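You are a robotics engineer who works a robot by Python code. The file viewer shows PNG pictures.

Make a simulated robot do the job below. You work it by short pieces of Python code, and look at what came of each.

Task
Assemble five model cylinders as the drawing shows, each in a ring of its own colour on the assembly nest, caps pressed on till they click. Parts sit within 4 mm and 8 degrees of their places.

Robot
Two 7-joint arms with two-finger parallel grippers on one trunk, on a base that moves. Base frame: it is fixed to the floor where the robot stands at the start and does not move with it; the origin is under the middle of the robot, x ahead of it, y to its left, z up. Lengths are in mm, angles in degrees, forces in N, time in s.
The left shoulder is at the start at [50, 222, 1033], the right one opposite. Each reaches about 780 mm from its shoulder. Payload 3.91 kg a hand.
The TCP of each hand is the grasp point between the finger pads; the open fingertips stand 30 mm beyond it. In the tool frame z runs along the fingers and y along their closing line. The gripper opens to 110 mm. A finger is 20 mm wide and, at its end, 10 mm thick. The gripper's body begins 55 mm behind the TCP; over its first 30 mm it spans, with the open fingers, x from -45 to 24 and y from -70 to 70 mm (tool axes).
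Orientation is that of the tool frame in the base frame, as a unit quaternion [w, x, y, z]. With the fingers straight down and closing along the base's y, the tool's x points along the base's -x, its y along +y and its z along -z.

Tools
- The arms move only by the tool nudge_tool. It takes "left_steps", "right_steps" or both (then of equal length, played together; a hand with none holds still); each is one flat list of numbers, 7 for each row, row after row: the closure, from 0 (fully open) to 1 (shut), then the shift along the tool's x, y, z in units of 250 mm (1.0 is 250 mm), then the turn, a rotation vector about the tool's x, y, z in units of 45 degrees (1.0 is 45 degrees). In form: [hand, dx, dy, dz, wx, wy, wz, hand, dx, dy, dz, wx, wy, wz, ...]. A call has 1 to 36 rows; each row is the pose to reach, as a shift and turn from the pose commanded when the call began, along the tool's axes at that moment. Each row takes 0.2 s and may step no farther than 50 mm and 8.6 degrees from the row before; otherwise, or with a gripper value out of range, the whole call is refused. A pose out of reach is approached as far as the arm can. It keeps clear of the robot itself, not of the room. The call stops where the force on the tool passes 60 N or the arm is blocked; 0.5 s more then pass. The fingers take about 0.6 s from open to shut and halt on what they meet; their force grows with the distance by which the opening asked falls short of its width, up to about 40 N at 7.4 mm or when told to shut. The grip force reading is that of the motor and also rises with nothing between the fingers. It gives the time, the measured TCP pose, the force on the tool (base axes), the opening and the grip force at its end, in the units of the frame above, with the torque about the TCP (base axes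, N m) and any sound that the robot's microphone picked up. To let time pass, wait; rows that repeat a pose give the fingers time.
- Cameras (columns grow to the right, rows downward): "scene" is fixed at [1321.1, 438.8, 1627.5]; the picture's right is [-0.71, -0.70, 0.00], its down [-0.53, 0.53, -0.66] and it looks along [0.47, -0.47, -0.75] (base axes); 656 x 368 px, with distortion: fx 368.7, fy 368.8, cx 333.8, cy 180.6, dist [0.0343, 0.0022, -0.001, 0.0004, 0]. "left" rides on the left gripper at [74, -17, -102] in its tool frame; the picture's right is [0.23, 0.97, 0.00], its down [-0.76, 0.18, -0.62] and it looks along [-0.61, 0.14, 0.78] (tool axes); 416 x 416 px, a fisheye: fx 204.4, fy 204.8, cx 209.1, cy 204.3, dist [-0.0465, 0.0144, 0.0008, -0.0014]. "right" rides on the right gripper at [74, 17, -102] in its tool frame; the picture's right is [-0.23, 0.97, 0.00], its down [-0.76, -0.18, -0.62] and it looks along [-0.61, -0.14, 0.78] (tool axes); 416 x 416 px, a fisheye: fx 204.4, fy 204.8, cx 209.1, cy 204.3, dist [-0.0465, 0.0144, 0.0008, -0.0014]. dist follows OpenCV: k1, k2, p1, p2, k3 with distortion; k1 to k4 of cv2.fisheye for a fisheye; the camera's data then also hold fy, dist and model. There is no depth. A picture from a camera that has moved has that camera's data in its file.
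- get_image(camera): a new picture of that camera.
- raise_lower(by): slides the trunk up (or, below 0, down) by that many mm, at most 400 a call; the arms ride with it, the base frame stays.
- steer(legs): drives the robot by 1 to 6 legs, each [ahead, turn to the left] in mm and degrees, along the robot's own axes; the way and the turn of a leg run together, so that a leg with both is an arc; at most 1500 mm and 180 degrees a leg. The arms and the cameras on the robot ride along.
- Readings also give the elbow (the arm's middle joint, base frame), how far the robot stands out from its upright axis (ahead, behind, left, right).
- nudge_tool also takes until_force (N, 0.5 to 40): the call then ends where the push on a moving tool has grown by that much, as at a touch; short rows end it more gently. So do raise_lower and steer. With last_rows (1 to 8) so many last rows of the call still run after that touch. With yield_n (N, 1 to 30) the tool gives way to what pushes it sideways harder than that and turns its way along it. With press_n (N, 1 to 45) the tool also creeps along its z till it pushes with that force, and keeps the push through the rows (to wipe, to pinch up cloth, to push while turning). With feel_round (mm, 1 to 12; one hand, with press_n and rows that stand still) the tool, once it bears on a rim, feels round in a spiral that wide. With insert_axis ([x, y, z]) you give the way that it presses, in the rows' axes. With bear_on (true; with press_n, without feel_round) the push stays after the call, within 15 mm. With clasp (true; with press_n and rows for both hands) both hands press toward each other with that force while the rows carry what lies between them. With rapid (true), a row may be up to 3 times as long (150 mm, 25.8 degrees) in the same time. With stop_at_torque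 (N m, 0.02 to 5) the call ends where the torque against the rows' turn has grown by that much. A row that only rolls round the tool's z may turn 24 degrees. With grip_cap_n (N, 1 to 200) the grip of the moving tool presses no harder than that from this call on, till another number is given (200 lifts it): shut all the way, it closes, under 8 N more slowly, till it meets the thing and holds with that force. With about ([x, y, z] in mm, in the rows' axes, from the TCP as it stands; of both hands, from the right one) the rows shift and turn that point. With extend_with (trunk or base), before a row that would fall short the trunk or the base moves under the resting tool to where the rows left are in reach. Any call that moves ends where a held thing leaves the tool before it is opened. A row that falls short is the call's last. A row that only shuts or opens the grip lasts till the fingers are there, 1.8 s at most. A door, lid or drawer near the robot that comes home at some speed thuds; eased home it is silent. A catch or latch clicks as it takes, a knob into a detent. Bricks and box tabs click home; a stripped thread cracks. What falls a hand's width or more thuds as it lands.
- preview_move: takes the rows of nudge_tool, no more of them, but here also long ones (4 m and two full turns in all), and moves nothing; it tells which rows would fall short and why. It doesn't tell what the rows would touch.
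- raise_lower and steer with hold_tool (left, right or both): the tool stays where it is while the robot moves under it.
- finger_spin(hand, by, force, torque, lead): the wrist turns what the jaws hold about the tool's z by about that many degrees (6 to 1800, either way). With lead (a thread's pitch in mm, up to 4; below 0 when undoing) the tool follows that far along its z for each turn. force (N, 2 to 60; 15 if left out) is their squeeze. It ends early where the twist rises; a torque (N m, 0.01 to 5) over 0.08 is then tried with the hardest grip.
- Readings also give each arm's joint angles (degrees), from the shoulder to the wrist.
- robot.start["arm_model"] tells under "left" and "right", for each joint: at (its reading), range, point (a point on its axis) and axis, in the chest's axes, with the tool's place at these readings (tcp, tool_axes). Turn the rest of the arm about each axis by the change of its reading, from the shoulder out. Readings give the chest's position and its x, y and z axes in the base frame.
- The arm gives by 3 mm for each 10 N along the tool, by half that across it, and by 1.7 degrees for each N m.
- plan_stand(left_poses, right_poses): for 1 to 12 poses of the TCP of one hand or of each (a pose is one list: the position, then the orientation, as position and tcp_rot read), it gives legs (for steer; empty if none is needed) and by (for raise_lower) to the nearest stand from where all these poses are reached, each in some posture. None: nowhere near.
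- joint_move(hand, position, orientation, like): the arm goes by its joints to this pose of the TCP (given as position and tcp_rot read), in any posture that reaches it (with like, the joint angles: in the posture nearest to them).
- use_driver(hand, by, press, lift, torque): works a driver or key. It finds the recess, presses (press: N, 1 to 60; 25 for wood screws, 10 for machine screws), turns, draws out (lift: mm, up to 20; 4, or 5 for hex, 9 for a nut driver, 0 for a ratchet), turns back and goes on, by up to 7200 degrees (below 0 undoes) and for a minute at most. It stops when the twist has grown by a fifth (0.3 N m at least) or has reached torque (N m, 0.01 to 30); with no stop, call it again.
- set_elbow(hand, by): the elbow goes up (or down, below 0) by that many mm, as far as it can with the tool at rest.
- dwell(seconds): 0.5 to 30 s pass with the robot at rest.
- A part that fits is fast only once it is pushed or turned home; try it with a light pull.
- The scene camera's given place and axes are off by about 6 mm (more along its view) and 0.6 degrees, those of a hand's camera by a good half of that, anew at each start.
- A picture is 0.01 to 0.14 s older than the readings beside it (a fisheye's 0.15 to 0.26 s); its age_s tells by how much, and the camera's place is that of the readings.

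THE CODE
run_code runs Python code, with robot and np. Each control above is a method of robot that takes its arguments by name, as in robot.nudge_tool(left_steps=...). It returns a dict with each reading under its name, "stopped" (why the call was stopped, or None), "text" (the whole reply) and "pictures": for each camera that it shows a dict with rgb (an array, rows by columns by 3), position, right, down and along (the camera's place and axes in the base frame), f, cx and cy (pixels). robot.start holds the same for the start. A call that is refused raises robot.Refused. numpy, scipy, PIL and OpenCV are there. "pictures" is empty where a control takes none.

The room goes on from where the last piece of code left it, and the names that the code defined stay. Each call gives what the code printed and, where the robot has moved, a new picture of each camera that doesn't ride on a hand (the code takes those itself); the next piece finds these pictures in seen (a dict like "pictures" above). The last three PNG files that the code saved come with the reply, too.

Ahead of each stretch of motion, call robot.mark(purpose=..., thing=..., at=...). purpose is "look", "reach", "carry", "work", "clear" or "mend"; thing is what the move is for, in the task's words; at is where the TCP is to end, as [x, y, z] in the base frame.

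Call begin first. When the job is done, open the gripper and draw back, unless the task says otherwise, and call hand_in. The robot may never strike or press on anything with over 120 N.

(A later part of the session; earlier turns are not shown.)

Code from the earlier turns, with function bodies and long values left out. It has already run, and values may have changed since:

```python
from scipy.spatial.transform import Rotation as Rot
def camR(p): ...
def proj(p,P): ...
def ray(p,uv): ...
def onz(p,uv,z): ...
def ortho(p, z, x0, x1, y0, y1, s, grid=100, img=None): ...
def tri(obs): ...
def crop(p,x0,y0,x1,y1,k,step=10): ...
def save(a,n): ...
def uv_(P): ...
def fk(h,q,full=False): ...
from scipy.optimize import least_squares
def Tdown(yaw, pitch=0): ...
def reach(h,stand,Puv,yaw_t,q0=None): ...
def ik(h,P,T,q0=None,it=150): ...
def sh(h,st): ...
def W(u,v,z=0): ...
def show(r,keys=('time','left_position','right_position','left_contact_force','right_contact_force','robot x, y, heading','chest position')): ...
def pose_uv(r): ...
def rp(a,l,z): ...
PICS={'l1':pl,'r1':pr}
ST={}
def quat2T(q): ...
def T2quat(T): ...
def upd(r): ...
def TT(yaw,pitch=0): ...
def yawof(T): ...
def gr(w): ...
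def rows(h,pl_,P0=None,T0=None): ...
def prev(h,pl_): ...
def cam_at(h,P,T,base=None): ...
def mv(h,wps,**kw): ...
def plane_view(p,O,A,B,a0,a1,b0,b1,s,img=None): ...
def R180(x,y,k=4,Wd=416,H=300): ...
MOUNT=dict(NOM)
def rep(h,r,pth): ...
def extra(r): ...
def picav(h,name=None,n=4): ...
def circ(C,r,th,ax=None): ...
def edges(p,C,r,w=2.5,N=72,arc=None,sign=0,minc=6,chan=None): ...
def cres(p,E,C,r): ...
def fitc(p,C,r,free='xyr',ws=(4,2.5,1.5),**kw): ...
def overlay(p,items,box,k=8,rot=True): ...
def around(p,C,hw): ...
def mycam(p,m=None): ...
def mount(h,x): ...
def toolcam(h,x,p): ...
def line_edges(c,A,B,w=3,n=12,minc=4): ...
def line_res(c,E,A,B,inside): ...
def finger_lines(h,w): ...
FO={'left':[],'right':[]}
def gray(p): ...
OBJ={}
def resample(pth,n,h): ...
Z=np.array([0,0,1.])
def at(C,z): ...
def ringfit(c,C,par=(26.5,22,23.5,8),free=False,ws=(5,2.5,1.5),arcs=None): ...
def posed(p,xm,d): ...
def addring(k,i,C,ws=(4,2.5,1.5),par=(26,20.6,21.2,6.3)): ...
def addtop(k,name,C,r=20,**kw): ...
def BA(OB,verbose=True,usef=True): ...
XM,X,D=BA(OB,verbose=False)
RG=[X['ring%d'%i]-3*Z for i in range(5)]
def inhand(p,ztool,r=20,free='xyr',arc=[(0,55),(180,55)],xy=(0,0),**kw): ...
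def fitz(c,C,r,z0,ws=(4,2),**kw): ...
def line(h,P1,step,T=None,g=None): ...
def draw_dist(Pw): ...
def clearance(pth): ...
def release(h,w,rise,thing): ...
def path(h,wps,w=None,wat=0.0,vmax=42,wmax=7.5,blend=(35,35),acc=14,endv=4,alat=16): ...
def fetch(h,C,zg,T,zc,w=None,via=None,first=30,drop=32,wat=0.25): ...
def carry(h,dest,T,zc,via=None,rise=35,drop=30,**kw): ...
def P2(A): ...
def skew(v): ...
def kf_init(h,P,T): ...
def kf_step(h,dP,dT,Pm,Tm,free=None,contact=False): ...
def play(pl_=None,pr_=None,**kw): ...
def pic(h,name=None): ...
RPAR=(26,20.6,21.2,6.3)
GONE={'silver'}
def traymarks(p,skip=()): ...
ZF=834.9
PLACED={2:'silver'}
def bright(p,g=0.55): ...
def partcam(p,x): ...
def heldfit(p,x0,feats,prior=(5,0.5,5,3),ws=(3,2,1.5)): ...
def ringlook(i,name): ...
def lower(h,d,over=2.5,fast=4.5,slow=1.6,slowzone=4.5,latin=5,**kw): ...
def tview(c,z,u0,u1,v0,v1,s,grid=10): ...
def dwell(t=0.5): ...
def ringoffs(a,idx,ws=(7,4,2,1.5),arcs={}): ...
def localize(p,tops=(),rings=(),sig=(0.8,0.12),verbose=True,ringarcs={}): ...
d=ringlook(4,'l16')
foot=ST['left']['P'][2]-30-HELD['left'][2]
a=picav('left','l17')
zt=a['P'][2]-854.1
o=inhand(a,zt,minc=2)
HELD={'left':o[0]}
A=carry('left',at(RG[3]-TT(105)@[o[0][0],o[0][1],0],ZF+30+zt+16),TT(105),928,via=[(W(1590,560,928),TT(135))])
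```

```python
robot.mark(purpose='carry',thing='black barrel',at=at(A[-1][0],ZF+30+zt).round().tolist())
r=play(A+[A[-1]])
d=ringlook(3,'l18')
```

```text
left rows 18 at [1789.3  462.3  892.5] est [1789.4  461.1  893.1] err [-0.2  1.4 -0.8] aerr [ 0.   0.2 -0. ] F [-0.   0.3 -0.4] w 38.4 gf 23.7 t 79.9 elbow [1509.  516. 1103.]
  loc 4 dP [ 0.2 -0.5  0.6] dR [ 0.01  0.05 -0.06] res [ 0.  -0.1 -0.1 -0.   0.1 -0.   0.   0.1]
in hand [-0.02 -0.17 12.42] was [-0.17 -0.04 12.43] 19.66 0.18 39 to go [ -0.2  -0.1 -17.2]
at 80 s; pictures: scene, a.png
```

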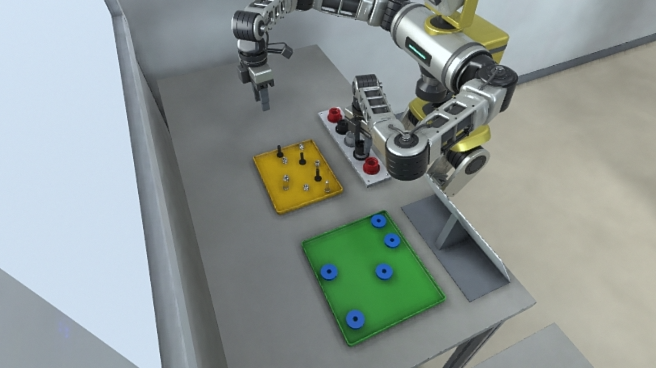

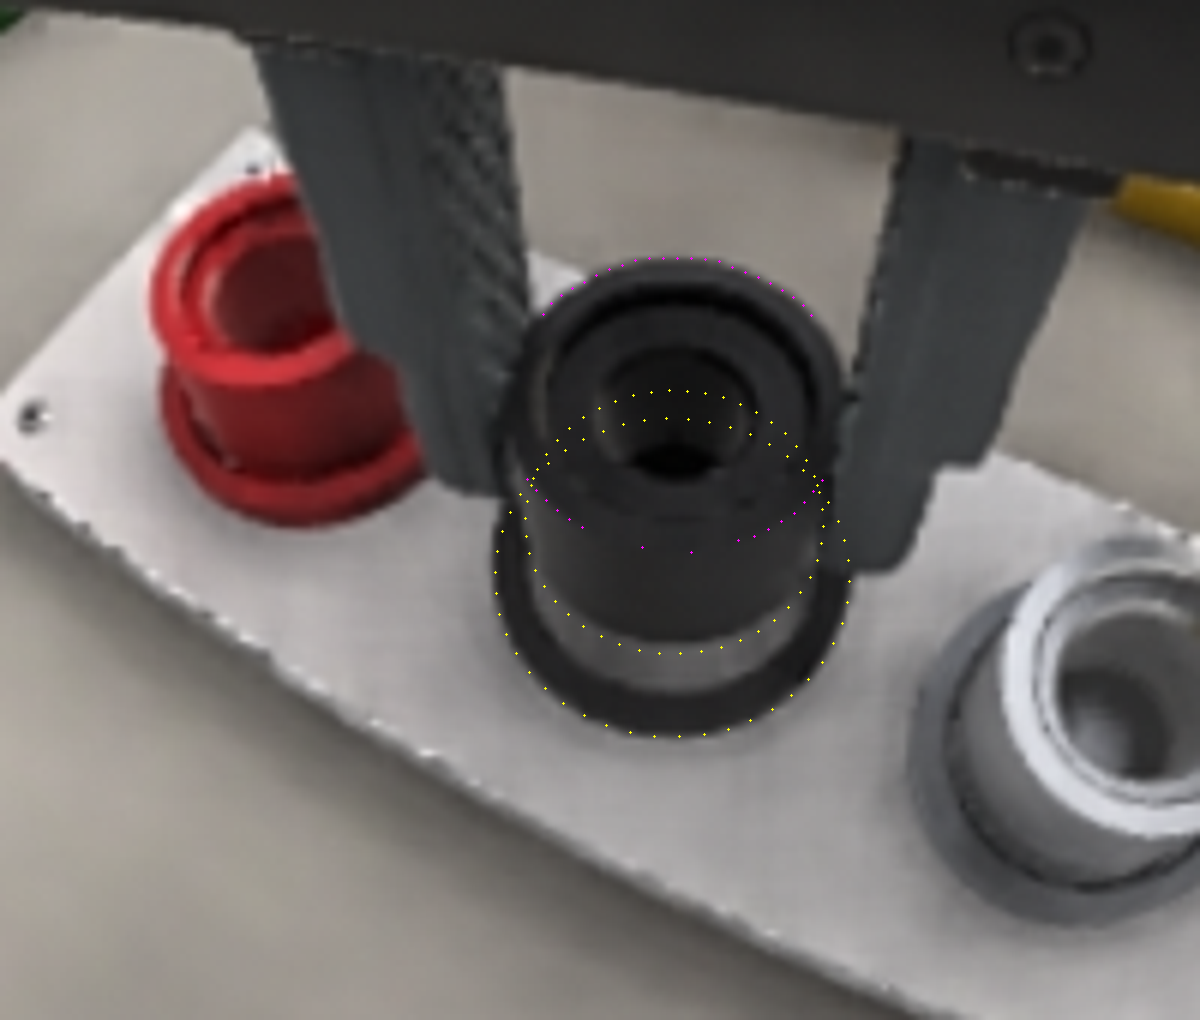

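```python
r=lower('left',d+0.6*Z,until_force=5); foot=ST['left']['P'][2]-30-HELD['left'][2]; print('foot',foot)
assert abs(foot-ZF)<2
release('left',56,24,'black barrel'); PLACED[3]='black'
b=picav('right','r4',n=6); cb=mycam(b)
print(uv_(b['P']))
save(tview(cb,830,1670,1940,570,770,0.18),'a.png')
```

```text
left rows 8 at [1790.1  461.4  876.2] est [1789.3  461.   876. ] err [0.9 0.5 2.2] aerr [-0.3  0.2 -0.1] F [-0.1 -2.9  0.7] w 38.4 gf 23.4 t 82.2 elbow [1509.  516. 1096.]
["stopped in row 8 (left hand): the force on the tool changed by as much as was asked; the commanded pose now lies on the row's line, as far along as the tool got"]
foot 833.5637533511991
left rows 4 at [1789.6  461.1  900.6] est [1789.3  461.   900.6] err [0.4 0.2 0.6] aerr [ 0.1 -0.3 -0.2] F [-0.4  0.   0. ] w 56.6 gf 0.1 t 83.5 elbow [1505.  517. 1109.]
[[1913.4  712.4 1052.1]]
at 84 s; pictures: scene, a.png
```

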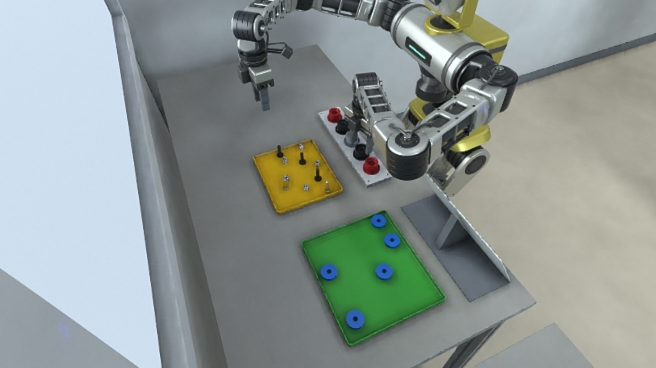

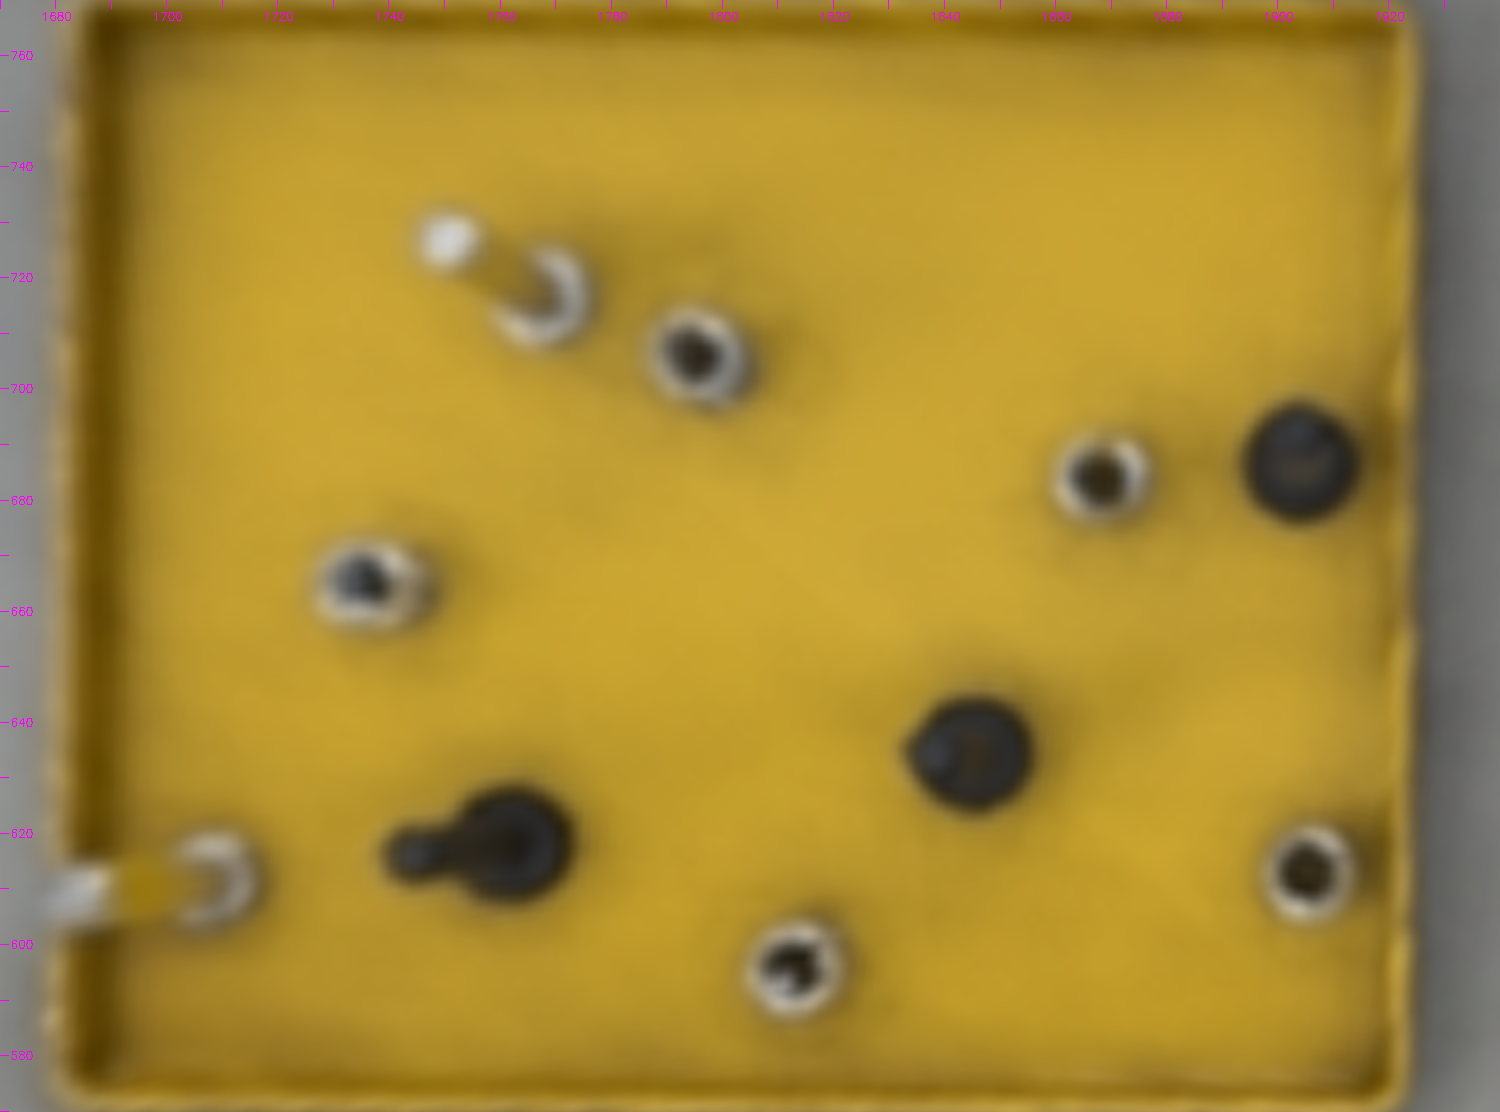

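```python
PIS={0:W(1903.7,686.7,830),1:W(1845.3,634.3,830),2:W(1762,618,830),3:W(1707.8,611.3,830),4:W(1767,716.5,830)}
SPR={0:W(1905.3,613,840),1:W(1868.8,683,840),2:W(1814.5,596,840),3:W(1740,664,840),4:W(1798,704,840)}
A=fetch('left',OBJ['cap2'],886,TT(135),925,via=[(W(1590,565,925),TT(128))],w=52); print(clearance(A))
B=path('right',[(at(PIS[0],960),TT(95)),(at(PIS[0],905),TT(95))],w=26,blend=(60,40))
n=len(A); B=resample(B,n,'right'); play(A,B,preview=True)
robot.mark(purpose='reach',thing='black piston',at=at(PIS[0],883).round().tolist())
r=play(A+[A[-1]],B+[B[-1]])
b=picav('right','r5',n=6); cb=mycam(b)
save(overlay(cb,[],(100,0,416,260),5),'a.png')
save(tview(cb,830,1670,1940,570,770,0.18),'b.png')
```

```text
[146. 132. 107.  80.  60.  55.  64.  66.  66.  74.  79.  81.  81.  81.]
every row is in reach
left rows 15 at [1411.5  597.5  887. ] est [1412.5  597.5  886.5] err [-1.2  0.1  1. ] aerr [-0.1  0.1 -0.2] F [-0.2 -0.5 -0.3] w 52.5 gf 0.0 t 86.7 elbow [1313.  330. 1118.]
right rows 15 at [1903.9  687.2  903.8] est [1903.9  687.   904.4] err [ 0.2  0.5 -1.2] aerr [ 0.  -0.3  0.1] F [ 0.  -0.6  0.7] w 26.0 gf 0.1 t 86.7 elbow [2130.  517. 1140.]
at 87 s; pictures: scene, a.png, b.png
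```

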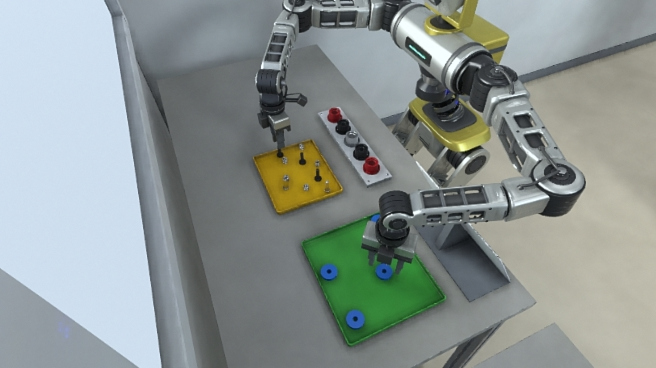

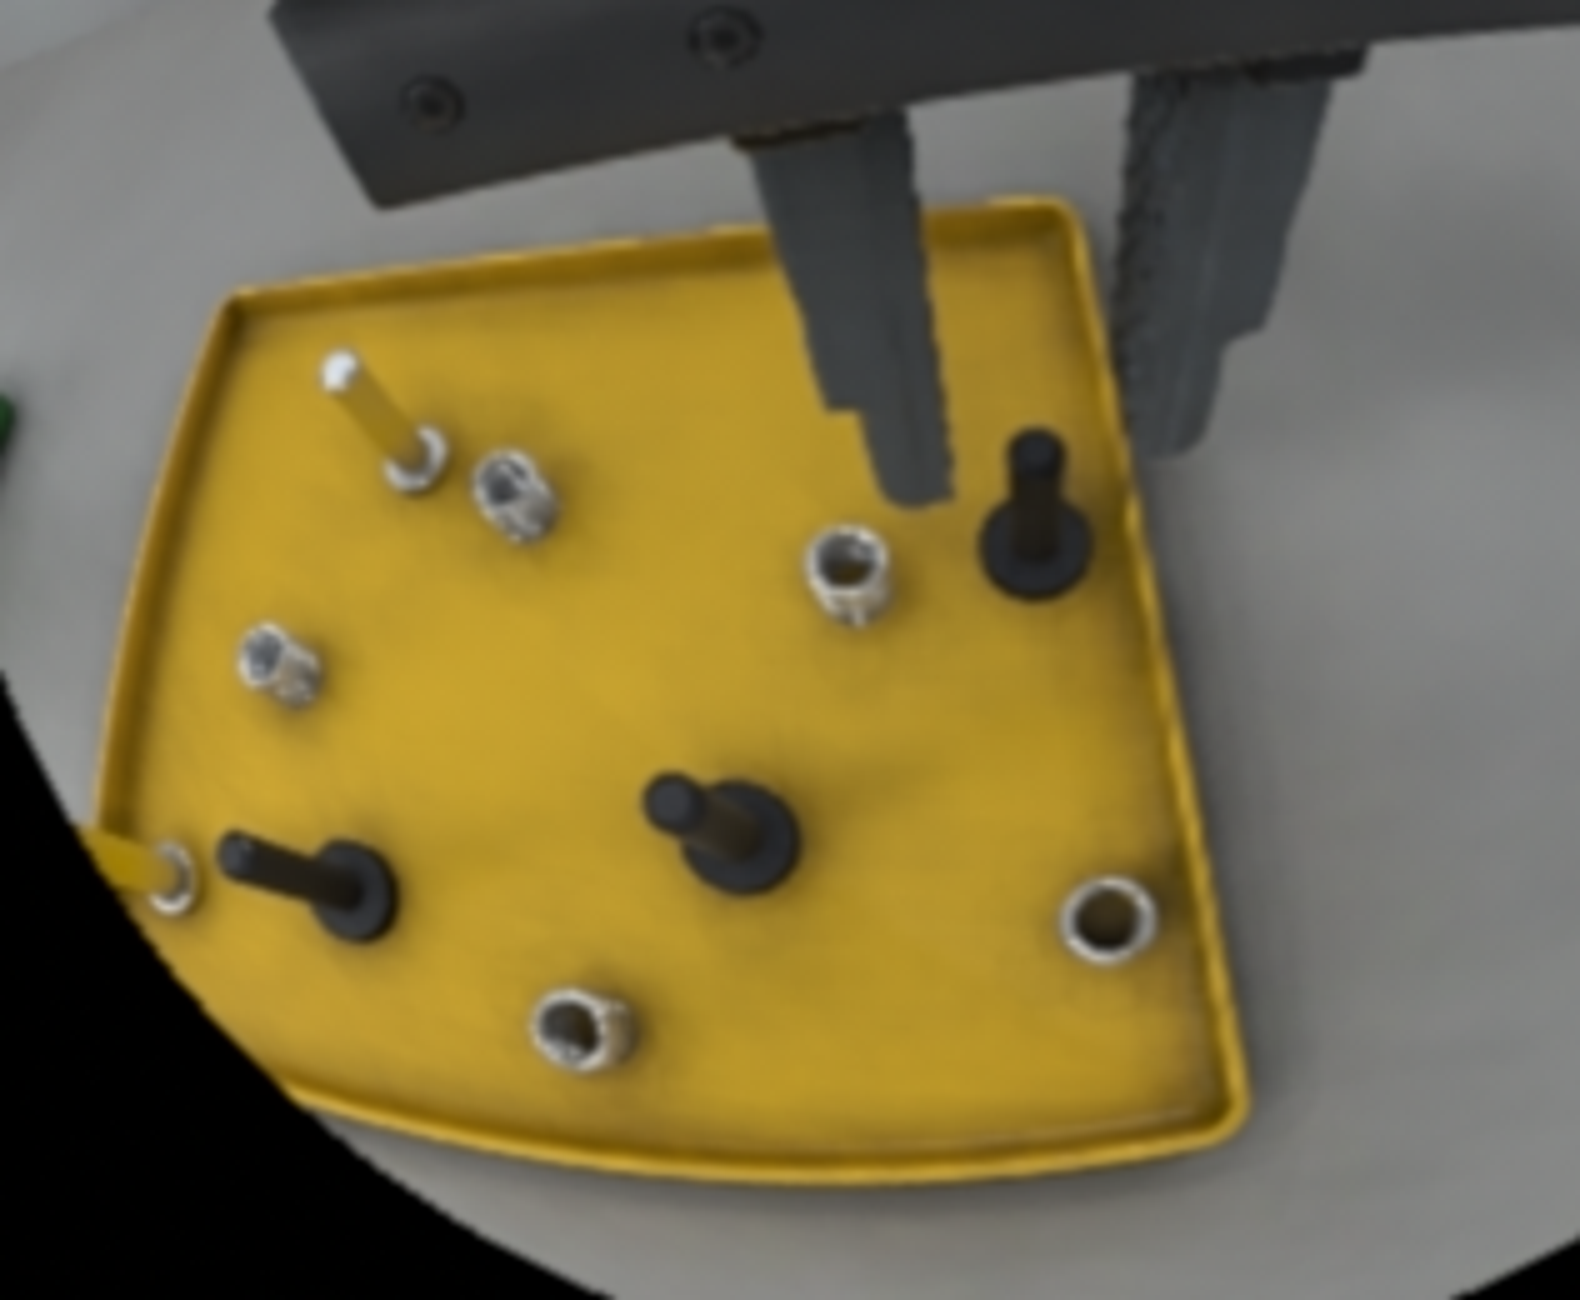

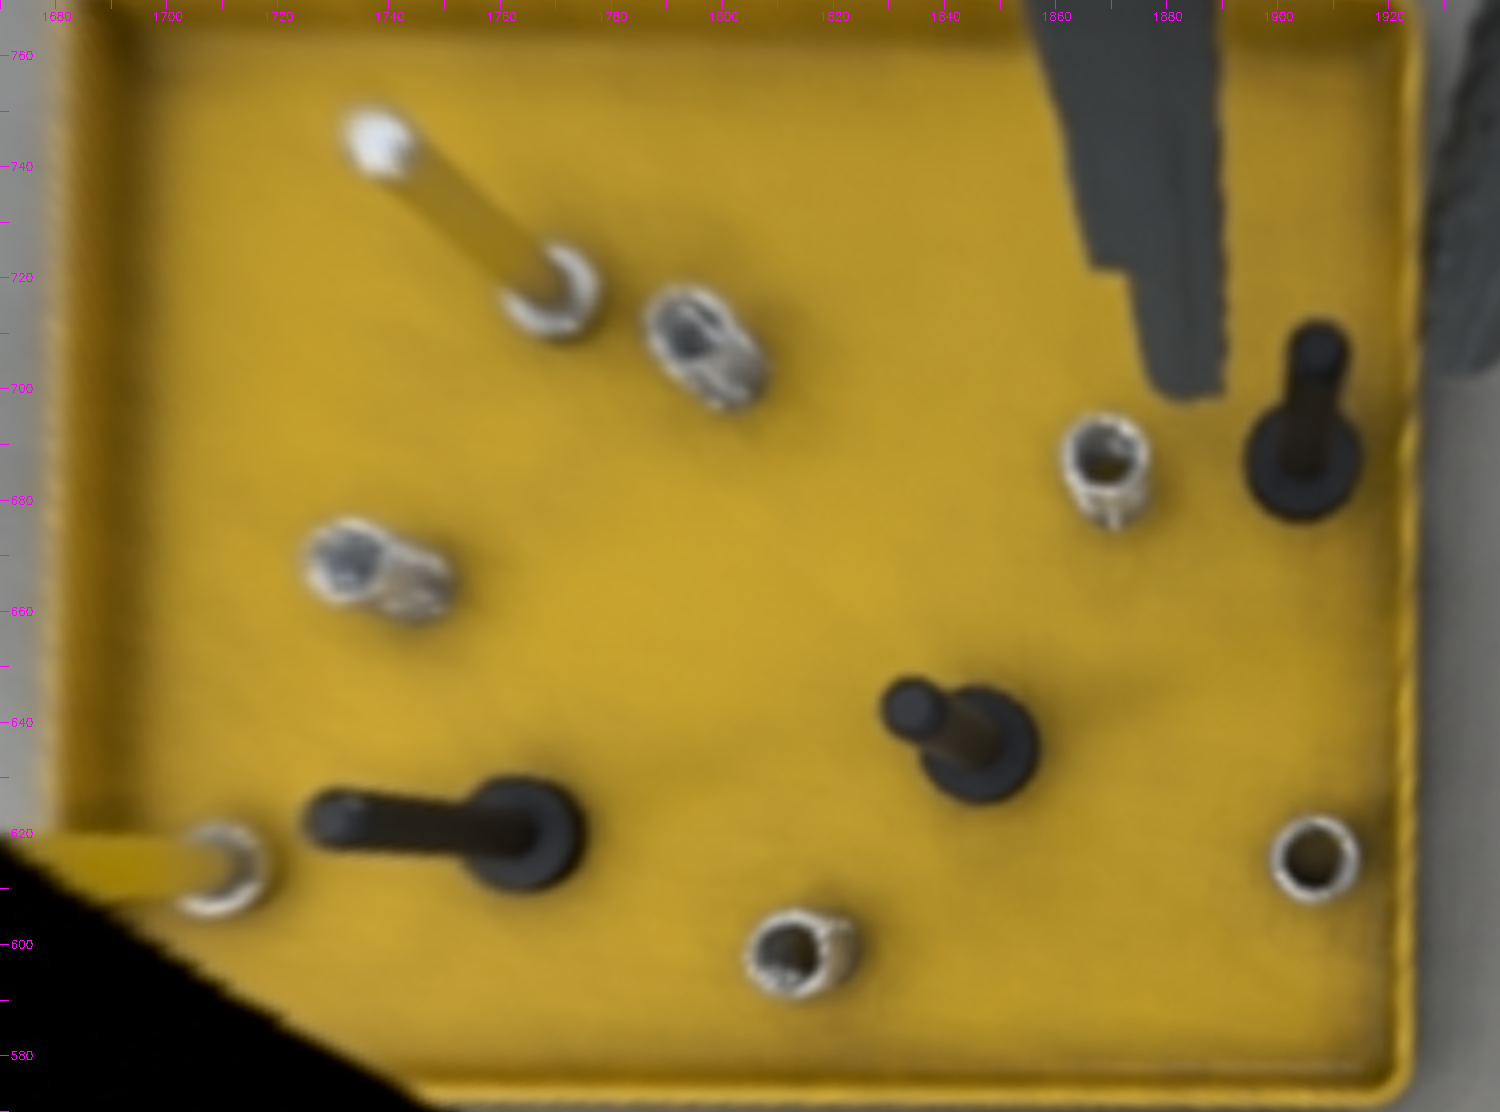

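```python
def edgeBA(pics,objs,par,feats,h,prior={},iters=(3,2,1.5),freemount=True,sig=(0.6,0.12)):
    names=list(objs); pn=list(par); np_=len(pn)
    x=np.r_[np.concatenate([uv_(objs[n])[0][:2] for n in names]),[par[k] for k in pn],np.zeros(6*len(pics)),XM[h][:6]]
    x0m=XM[h].copy(); no=2*len(names)
    def un(x):
        O={n:W(x[2*i],x[2*i+1],0) for i,n in enumerate(names)}; Pr=dict(zip(pn,x[no:no+np_])); xm=dict(XM); xm[h]=np.r_[x[-6:],XM[h][6]]
        Ds={k:x[no+np_+6*j:no+np_+6*j+6] for j,k in enumerate(pics)}
        return O,Pr,Ds,xm
    def cir(O,Pr,f): return O[f[1]]+Z*eval(f[2],{},Pr),eval(f[3],{},Pr)
    for k in pics: edges(PICS[k] if False else mycam(PICS[k]),objs[names[0]],5)
    cams0={k:mycam(PICS[k]) for k in pics}
    from scipy.ndimage import spline_filter
    for k in pics: PICS[k]['_sp']=[spline_filter(PICS[k]['rgb'][...,ch].astype(float),3) for ch in range(3)]
    for w in iters:
        O,Pr,Ds,xm=un(x); cams={k:posed(PICS[k],xm,Ds[k]) for k in pics}
        Es=[edges(cams[f[0]],*cir(O,Pr,f),w=w,N=36,**f[4]) for f in feats]
        def fe(x):
            O,Pr,Ds,xm=un(x); cams={k:posed(PICS[k],xm,Ds[k]) for k in pics}
            return [cres(cams[f[0]],E,*cir(O,Pr,f)) if len(E) else np.zeros(0) for f,E in zip(feats,Es)]
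        def f(x):
            O,Pr,Ds,xm=un(x); r=[np.concatenate(fe(x))/0.5]+[np.r_[Ds[k][:3]/sig[0],Ds[k][3:]/sig[1]] for k in pics]+[[(Pr[k]-m)/s_] for k,(m,s_) in prior.items()]
            r+=[xm[h][:3]/2,xm[h][3:6]/0.3]
            tc=toolcam(h,xm[h],FO[h][0][0]); r.append([np.median(line_res(tc,E,A,B,ins)-xm[h][6])/0.3 for p,E,A,B,ins in FO[h]])
            if not freemount: r.append((xm[h][:6]-x0m[:6])/0.001)
            return np.concatenate(r)
        s=least_squares(f,x,loss='soft_l1',x_scale='jac',max_nfev=15); x=s.x
    O,Pr,Ds,xm=un(x); sd=np.sqrt(np.diag(np.linalg.pinv(s.jac.T@s.jac)))
    print({k:(round(float(v),2),round(float(e),2)) for (k,v),e in zip(Pr.items(),sd[no:])}); print({k:v.round(2).tolist() for k,v in Ds.items()}); print('mount',xm[h],sd[-6:])
    print({n:uv_(O[n])[0][:2].tolist() for n in names})
    return O,Pr,Ds,xm,Es,fe(x)
YB=dict(chan=(.7,.7,0),minc=3)      # dark part to yellow tray
BL=dict(chan=(0,0,-1),minc=3)       # silver to yellow
objs={'p%d'%i:PIS[i]+W(0.7,1,0) for i in range(5)}; objs.update({'s%d'%i:SPR[i]+W(0.7,1,0) for i in range(5)})
par=dict(zf=824,zh=829,zt=864,Rb=10.3,rr=4.6,Rs=8,zs=840,Ro=7.3,Ri=5.2)
feats=[]
for k in ('r4','r5'):
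    for i in (0,1,2):
        n='p%d'%i
        feats+=[(k,n,'zf','Rb',dict(arc=(180,70),**YB)),(k,n,'zh','Rb',dict(arc=[(75,15),(-75,15)],**YB))]
        if k=='r5' or i==2: feats+=[(k,n,'zt','rr',dict(arc=(0,85),**YB))]
    for i in (3,4):
        n='p%d'%i; feats+=[(k,n,'zh','Rs',dict(arc=(180,120),**BL))]
        if i==4: feats+=[(k,n,'zt','rr',dict(**BL))]
    for i in range(5):
        n='s%d'%i; feats+=[(k,n,'zs','Ro',dict(arc=(0,85),**BL)),(k,n,'zs','Ri',dict(sign=1,minc=5)),(k,n,'zf','Ro',dict(arc=(180,60),chan=(0,0,-1),minc=2))]
O,Pr,Ds,xm2,Es,res=edgeBA(['r4','r5'],objs,par,feats,'right',prior={'zf':(824.1,0.7)})
save(overlay(PICS['r5'],[E for f,E in zip(feats,Es) if f[0]=='r5'],(160,20,416,210),6),'a.png')
```

```text
{'zf': (824.15, 0.65), 'zh': (827.73, 0.78), 'zt': (863.45, 0.63), 'Rb': (10.78, 0.09), 'rr': (4.3, 0.08), 'Rs': (8.38, 0.11), 'zs': (834.8, 0.67), 'Ro': (7.58, 0.06), 'Ri': (5.08, 0.05)}
{'r4': [0.38, 0.32, -0.03, 0.04, -0.07, -0.03], 'r5': [-0.38, -0.32, -0.01, 0.02, 0.05, 0.03]}
mount [ 1.05  0.6   0.42  0.02 -0.3  -0.15 -0.93] [0.36 0.47 0.38 0.14 0.16 0.13]
{'p0': [1904.4, 688.8], 'p1': [1844.9, 636.4], 'p2': [1761.2, 620.2], 'p3': [1707.5, 614.1], 'p4': [1767.2, 719.3], 's0': [1905.8, 615.4], 's1': [1868.9, 685.9], 's2': [1814.1, 598.6], 's3': [1737.6, 667.4], 's4': [1796.4, 708.0]}
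at 87 s; pictures: a.png
```

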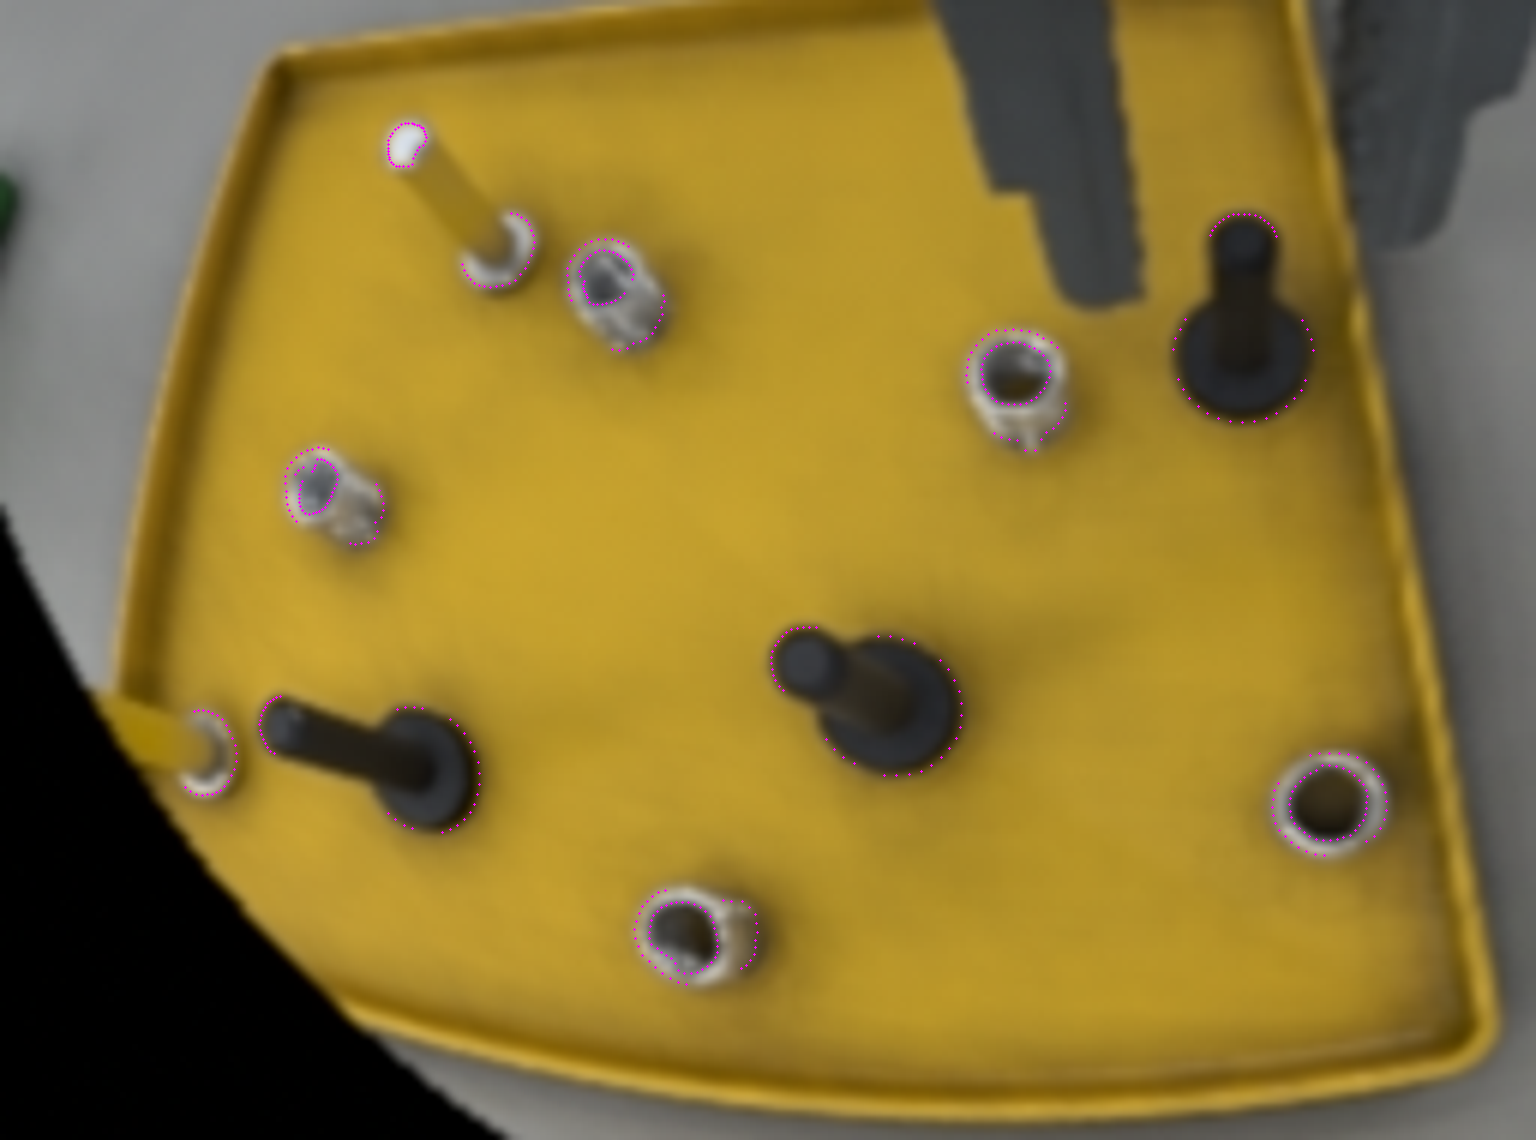

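```python
XM['right']=xm2['right']; MOUNT['right']=mount('right',XM['right']); YO=O; YP=Pr
def grasp(h,d,thing,cap=None,vmax=14,yaw=None):
    """d: displacement of the TCP to the grasp; sideways part first, blended"""
    P,T=ST[h]['P'],ST[h]['T']; lat=np.array([d[0],d[1],0])
    A=path(h,[(P+lat+0.3*d[2]*Z,T),(P+d,T)],vmax=vmax,blend=(5,6))
    A+=[(A[-1][0],T,1.0)]*2
    robot.mark(purpose='reach',thing=thing,at=(P+d).round().tolist())
    kw={} if cap is None else dict(grip_cap_n=cap)
    return play(A,None,**kw) if h=='left' else play(None,A,**kw)
b=PICS['r5']; d=at(YO['p0'],883.5)-(b['P']+Ds['r5'][:3]); print(uv_(d))
r=grasp('right',d,'black piston',cap=20)
b=picav('right','r6',n=6); cb=mycam(b)
save(overlay(bright(cb,0.7),[(at(YO['p0'],824),10.8),(at(YO['p0'],863.5),4.3)],(150,100,290,240),8),'a.png')
```

```text
[[  0.7   2.1 -20.6]]
right rows 5 at [1904.3  689.   884.3] est [1904.6  689.1  884. ] err [-0.4 -0.1  0.5] aerr [ 0.  -0.1  0.1] F [-0.2 -0.2  0.4] w 8.7 gf 26.7 t 89.0 elbow [2128.  514. 1133.]
at 89 s; pictures: scene, a.png
```

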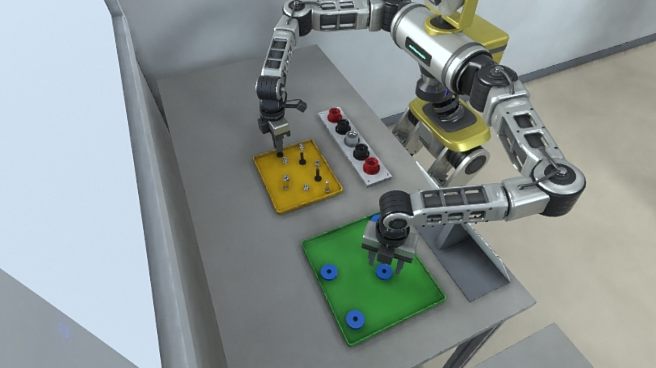

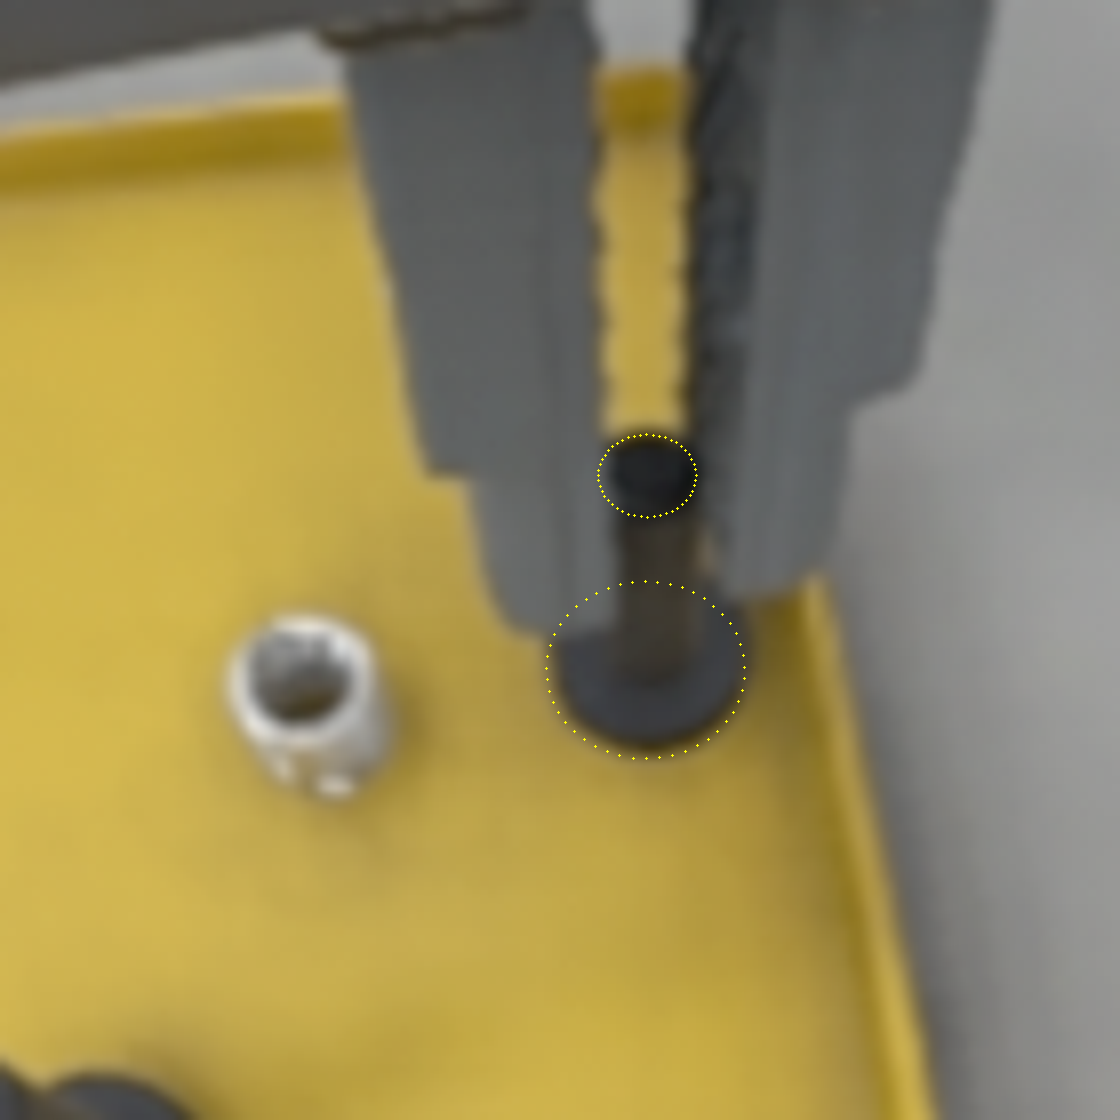

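```python
def pfeat(kind,bg):
    if kind=='black':
        kw=YB if bg=='tray' else dict(minc=2)
        return [(0,4.3,dict(arc=(0,50),**kw)),(-39.3,10.78,dict(arc=(180,65),**kw)),(-35.7,10.78,dict(arc=[(100,10),(-100,10)],**kw))]
    kw=BL if bg=='tray' else dict(minc=3)
    return [(0,4.3,dict(**kw)),(-35.7,8.38,dict(arc=(180,95),**kw))]
def yloc(p,skip):
    """localise a right-hand picture on the springs' top rims"""
    c=mycam(p); tops=[]
    for i in range(5):
        if 's%d'%i in skip: continue
        C=at(YO['s%d'%i],YP['zs']); q_=proj(c,C)[0]
        if np.hypot(*(q_-208))<200 and q_[1]<205: tops.append((C,YP['Ri'],dict(sign=1,minc=5)))
    return localize(p,tops)
yloc(b,[])
zt=b['P'][2]-863.45
x,Es,st,sd=heldfit(b,(0,0,zt,0),pfeat('black','tray'),prior=(3,0.5,0.1,3),ws=(2.5,1.5)); print(x,st,sd)
def foot_of(x,L): return x[:3]+Rot.from_euler('y',x[3],degrees=True).as_matrix()@np.array([0,0,L])
print('foot',foot_of(x,39.3)); HELD['right']=x
save(overlay(bright(b,0.7),Es,(170,120,260,210),10),'a.png')
Th=TT(95); A=carry('right',at(RG[0]-Th@np.r_[foot_of(x,39.3)[:2],0],864.5+10+zt+39.5),Th,952,rise=45,drop=18); P2(A); play(None,A,preview=True)
```

```text
loc 4 dP [ 0.4  0.2 -1.7] dR [-0.03 -0.05 -0.01] res [-0.  -0.   0.1  0.   0.   0.  -0.1 -0.1]
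[ 0.86 -0.04 19.03 -0.07] [(21, -0.04), (27, 0.08), (10, -0.21)] [0.1  0.06 0.1  0.18]
foot [ 0.81 -0.04 58.33]
[[1905, 689, 896], [1905, 688, 920], [1910, 675, 939], [1919, 649, 950], [1933, 612, 952], [1946, 574, 952], [1960, 536, 952], [1972, 503, 951], [1981, 478, 947], [1986, 464, 940], [1988, 460, 933]]
every row is in reach
at 89 s; pictures: scene, a.png
```

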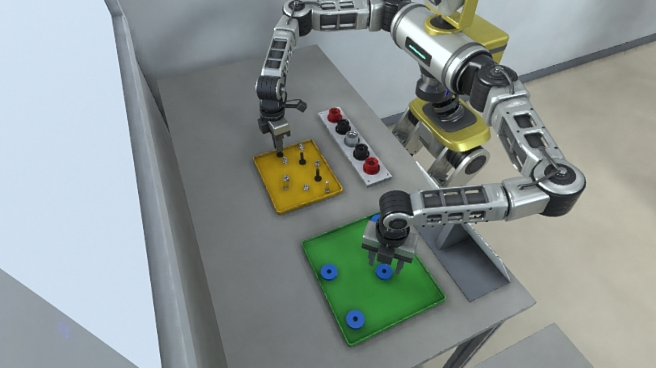

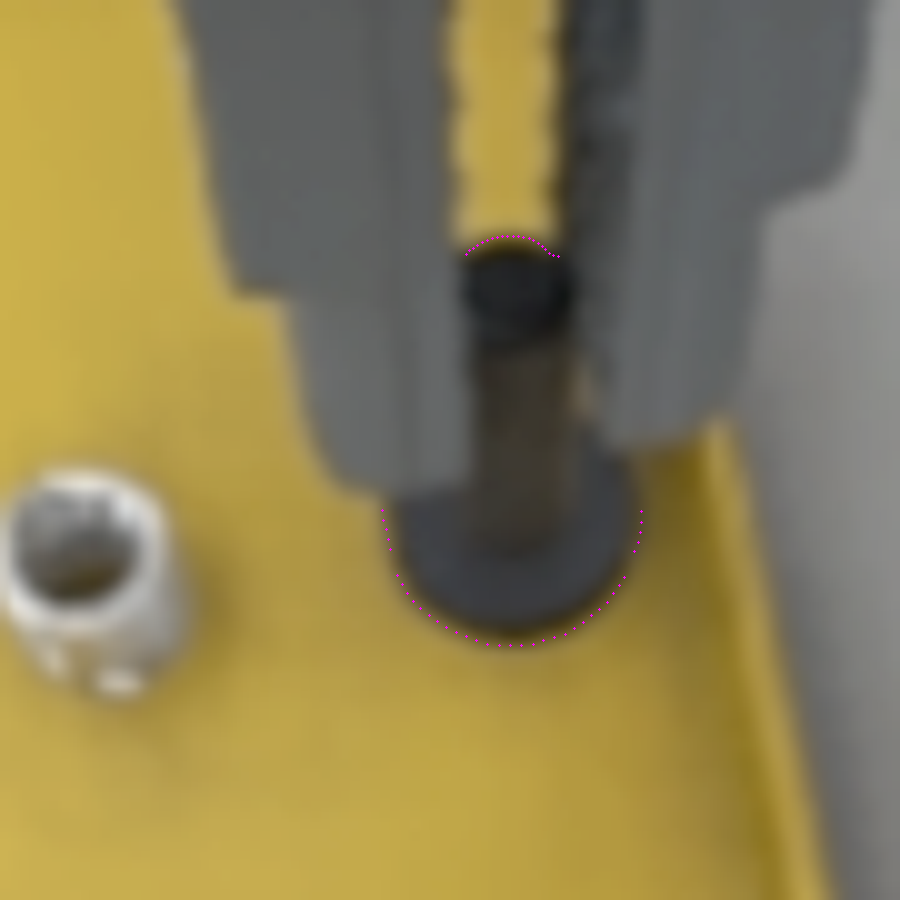

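```python
robot.mark(purpose='carry',thing='black piston',at=at(A[-1][0],838.5+58.3).round().tolist())
r=play(None,A+[A[-1]])
ZB=864.3
def nestlook(h,i,name,n=6):
    a=picav(h,name,n=n); near=[j for j in range(5) if abs(j-i)<=2]
    localize(a,rings=near,ringarcs={j:[1] for j in near}); c=mycam(a); out={}; Es=[]
    for j in near:
        arc=[(180,100)] if j==i else None
        C1,r1,E,e=fitc(c,at(RG[j],ZB),19.8,'xyr',minc=1.5,ws=(3,2,1.5)); out[j]=C1; Es.append(E)
        print('  barrel',j,uv_(C1-RG[j])[0][:2],round(r1,2),len(E),round(e,2))
    return a,out,Es
b,BT,Es=nestlook('right',0,'r7')
x2,E2,st,sd=heldfit(b,x,pfeat('black','nest'),prior=(3,0.5,0.1,3),ws=(2,1.5)); print(x2,st,'foot',foot_of(x2,39.3))
save(overlay(bright(b,0.7),Es+E2,(160,90,380,220),7),'a.png')
```

```text
right rows 12 at [1987.1  460.6  933.3] est [1987.5  460.6  933.2] err [-0.5  0.1  0.3] aerr [-0.1  0.1  0.1] F [0.6 0.2 0. ] w 8.7 gf 26.7 t 91.6 elbow [2270.  414. 1166.]
  loc 3 dP [-0.3  1.   1. ] dR [ 0.05  0.05 -0.08] res [ 0.  -0.  -0.1 -0.   0.1  0.2]
  barrel 0 [ 0.2 -1.3] 19.67 44 0.24
  barrel 1 [ 0.2 -1.6] 19.56 60 0.16
  barrel 2 [ 1.  -0.3] 19.97 70 0.26
[ 0.76  0.01 19.04  1.09] [(21, 0.0), (27, -0.05), (10, 0.29)] foot [ 1.5   0.01 58.33]
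at 92 s; pictures: scene, a.png
```

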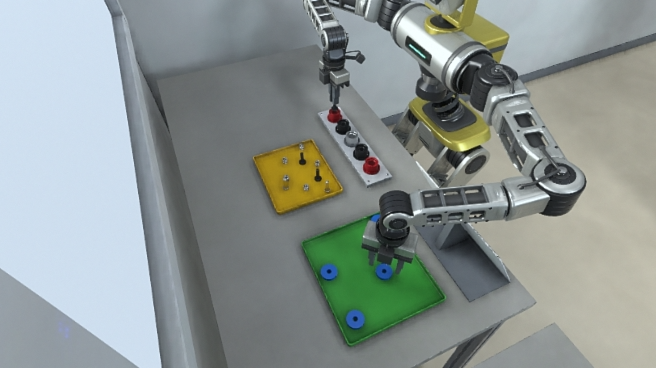

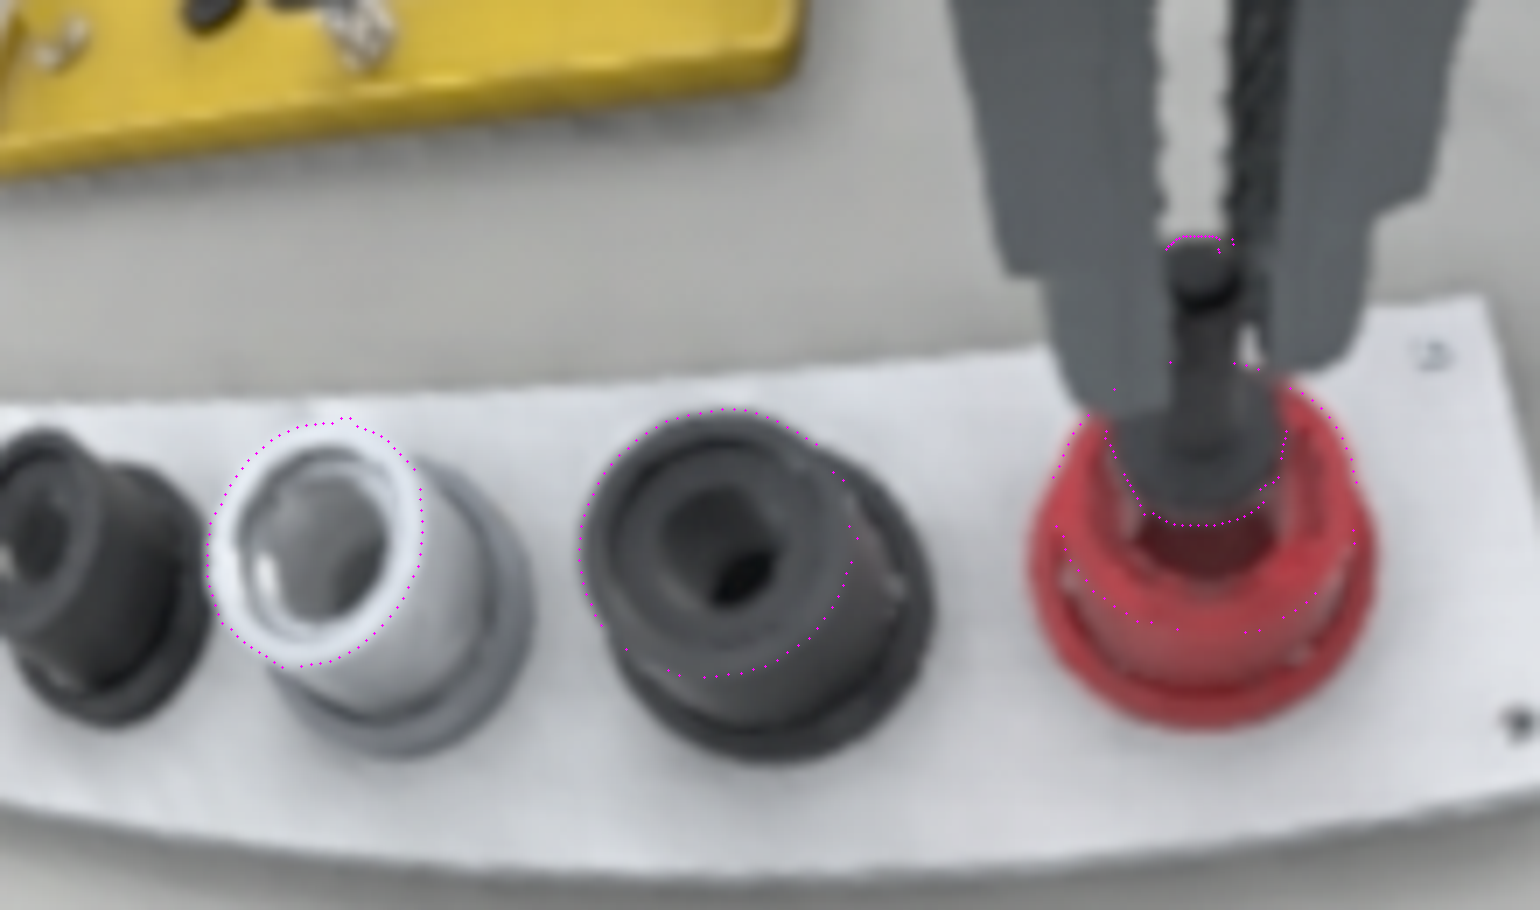

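```python
ZBF=838.6   # floor of a seated barrel
foot=b['P']+b['T']@np.array([1.0,0,58.3]); d=at(RG[0]+W(0.1,-0.5),ZBF)-foot; print(uv_(d))
z0=ST['right']['P'][2]
def lower2(h,d,zones,over=2.5,latin=5,**kw):
    """zones: list of (depth up to which, step)"""
    P,T,g=ST[h]['P'],ST[h]['T'],ST[h]['g']; lat=np.array([d[0],d[1],0]); zs=[]; z=0
    for zz,st_ in zones:
        if zz<=z+0.2: continue
        n=int(np.ceil((zz-z)/st_)); zs+=list(np.linspace(z,zz,n+1)[1:]); z=zz
    A=[(P+lat*min(1,z/latin)-z*Z,T,g) for z in zs]
    return play(A,None,**kw) if h=='left' else play(None,A,**kw)
dz=-d[2]
r=lower2('right',d,[(dz-26+2,4.5),(dz-26+9,2.5),(dz-4,4.8),(dz+2.5,1.7)],until_force=4); print('went',z0-ST['right']['P'][2],'expected',dz)
b=picav('right','r8',n=6)
save(overlay(bright(b,0.7),[],(160,90,380,220),7),'a.png')
```

```text
[[  0.8  -1.4 -37.3]]
right rows 13 at [1988.6  459.5  898.1] est [1988.4  459.3  898.1] err [0.3 0.4 4.7] aerr [-0.   0.1  0.1] F [-0.3 -0.   0.9] w 8.7 gf 26.6 t 94.7 elbow [2269.  417. 1147.]
["stopped in row 13 (right hand): the force on the tool changed by as much as was asked; the commanded pose now lies on the row's line, as far along as the tool got"]
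went 35.077374217672855 expected 37.29071246850924
at 95 s; pictures: scene, a.png
```

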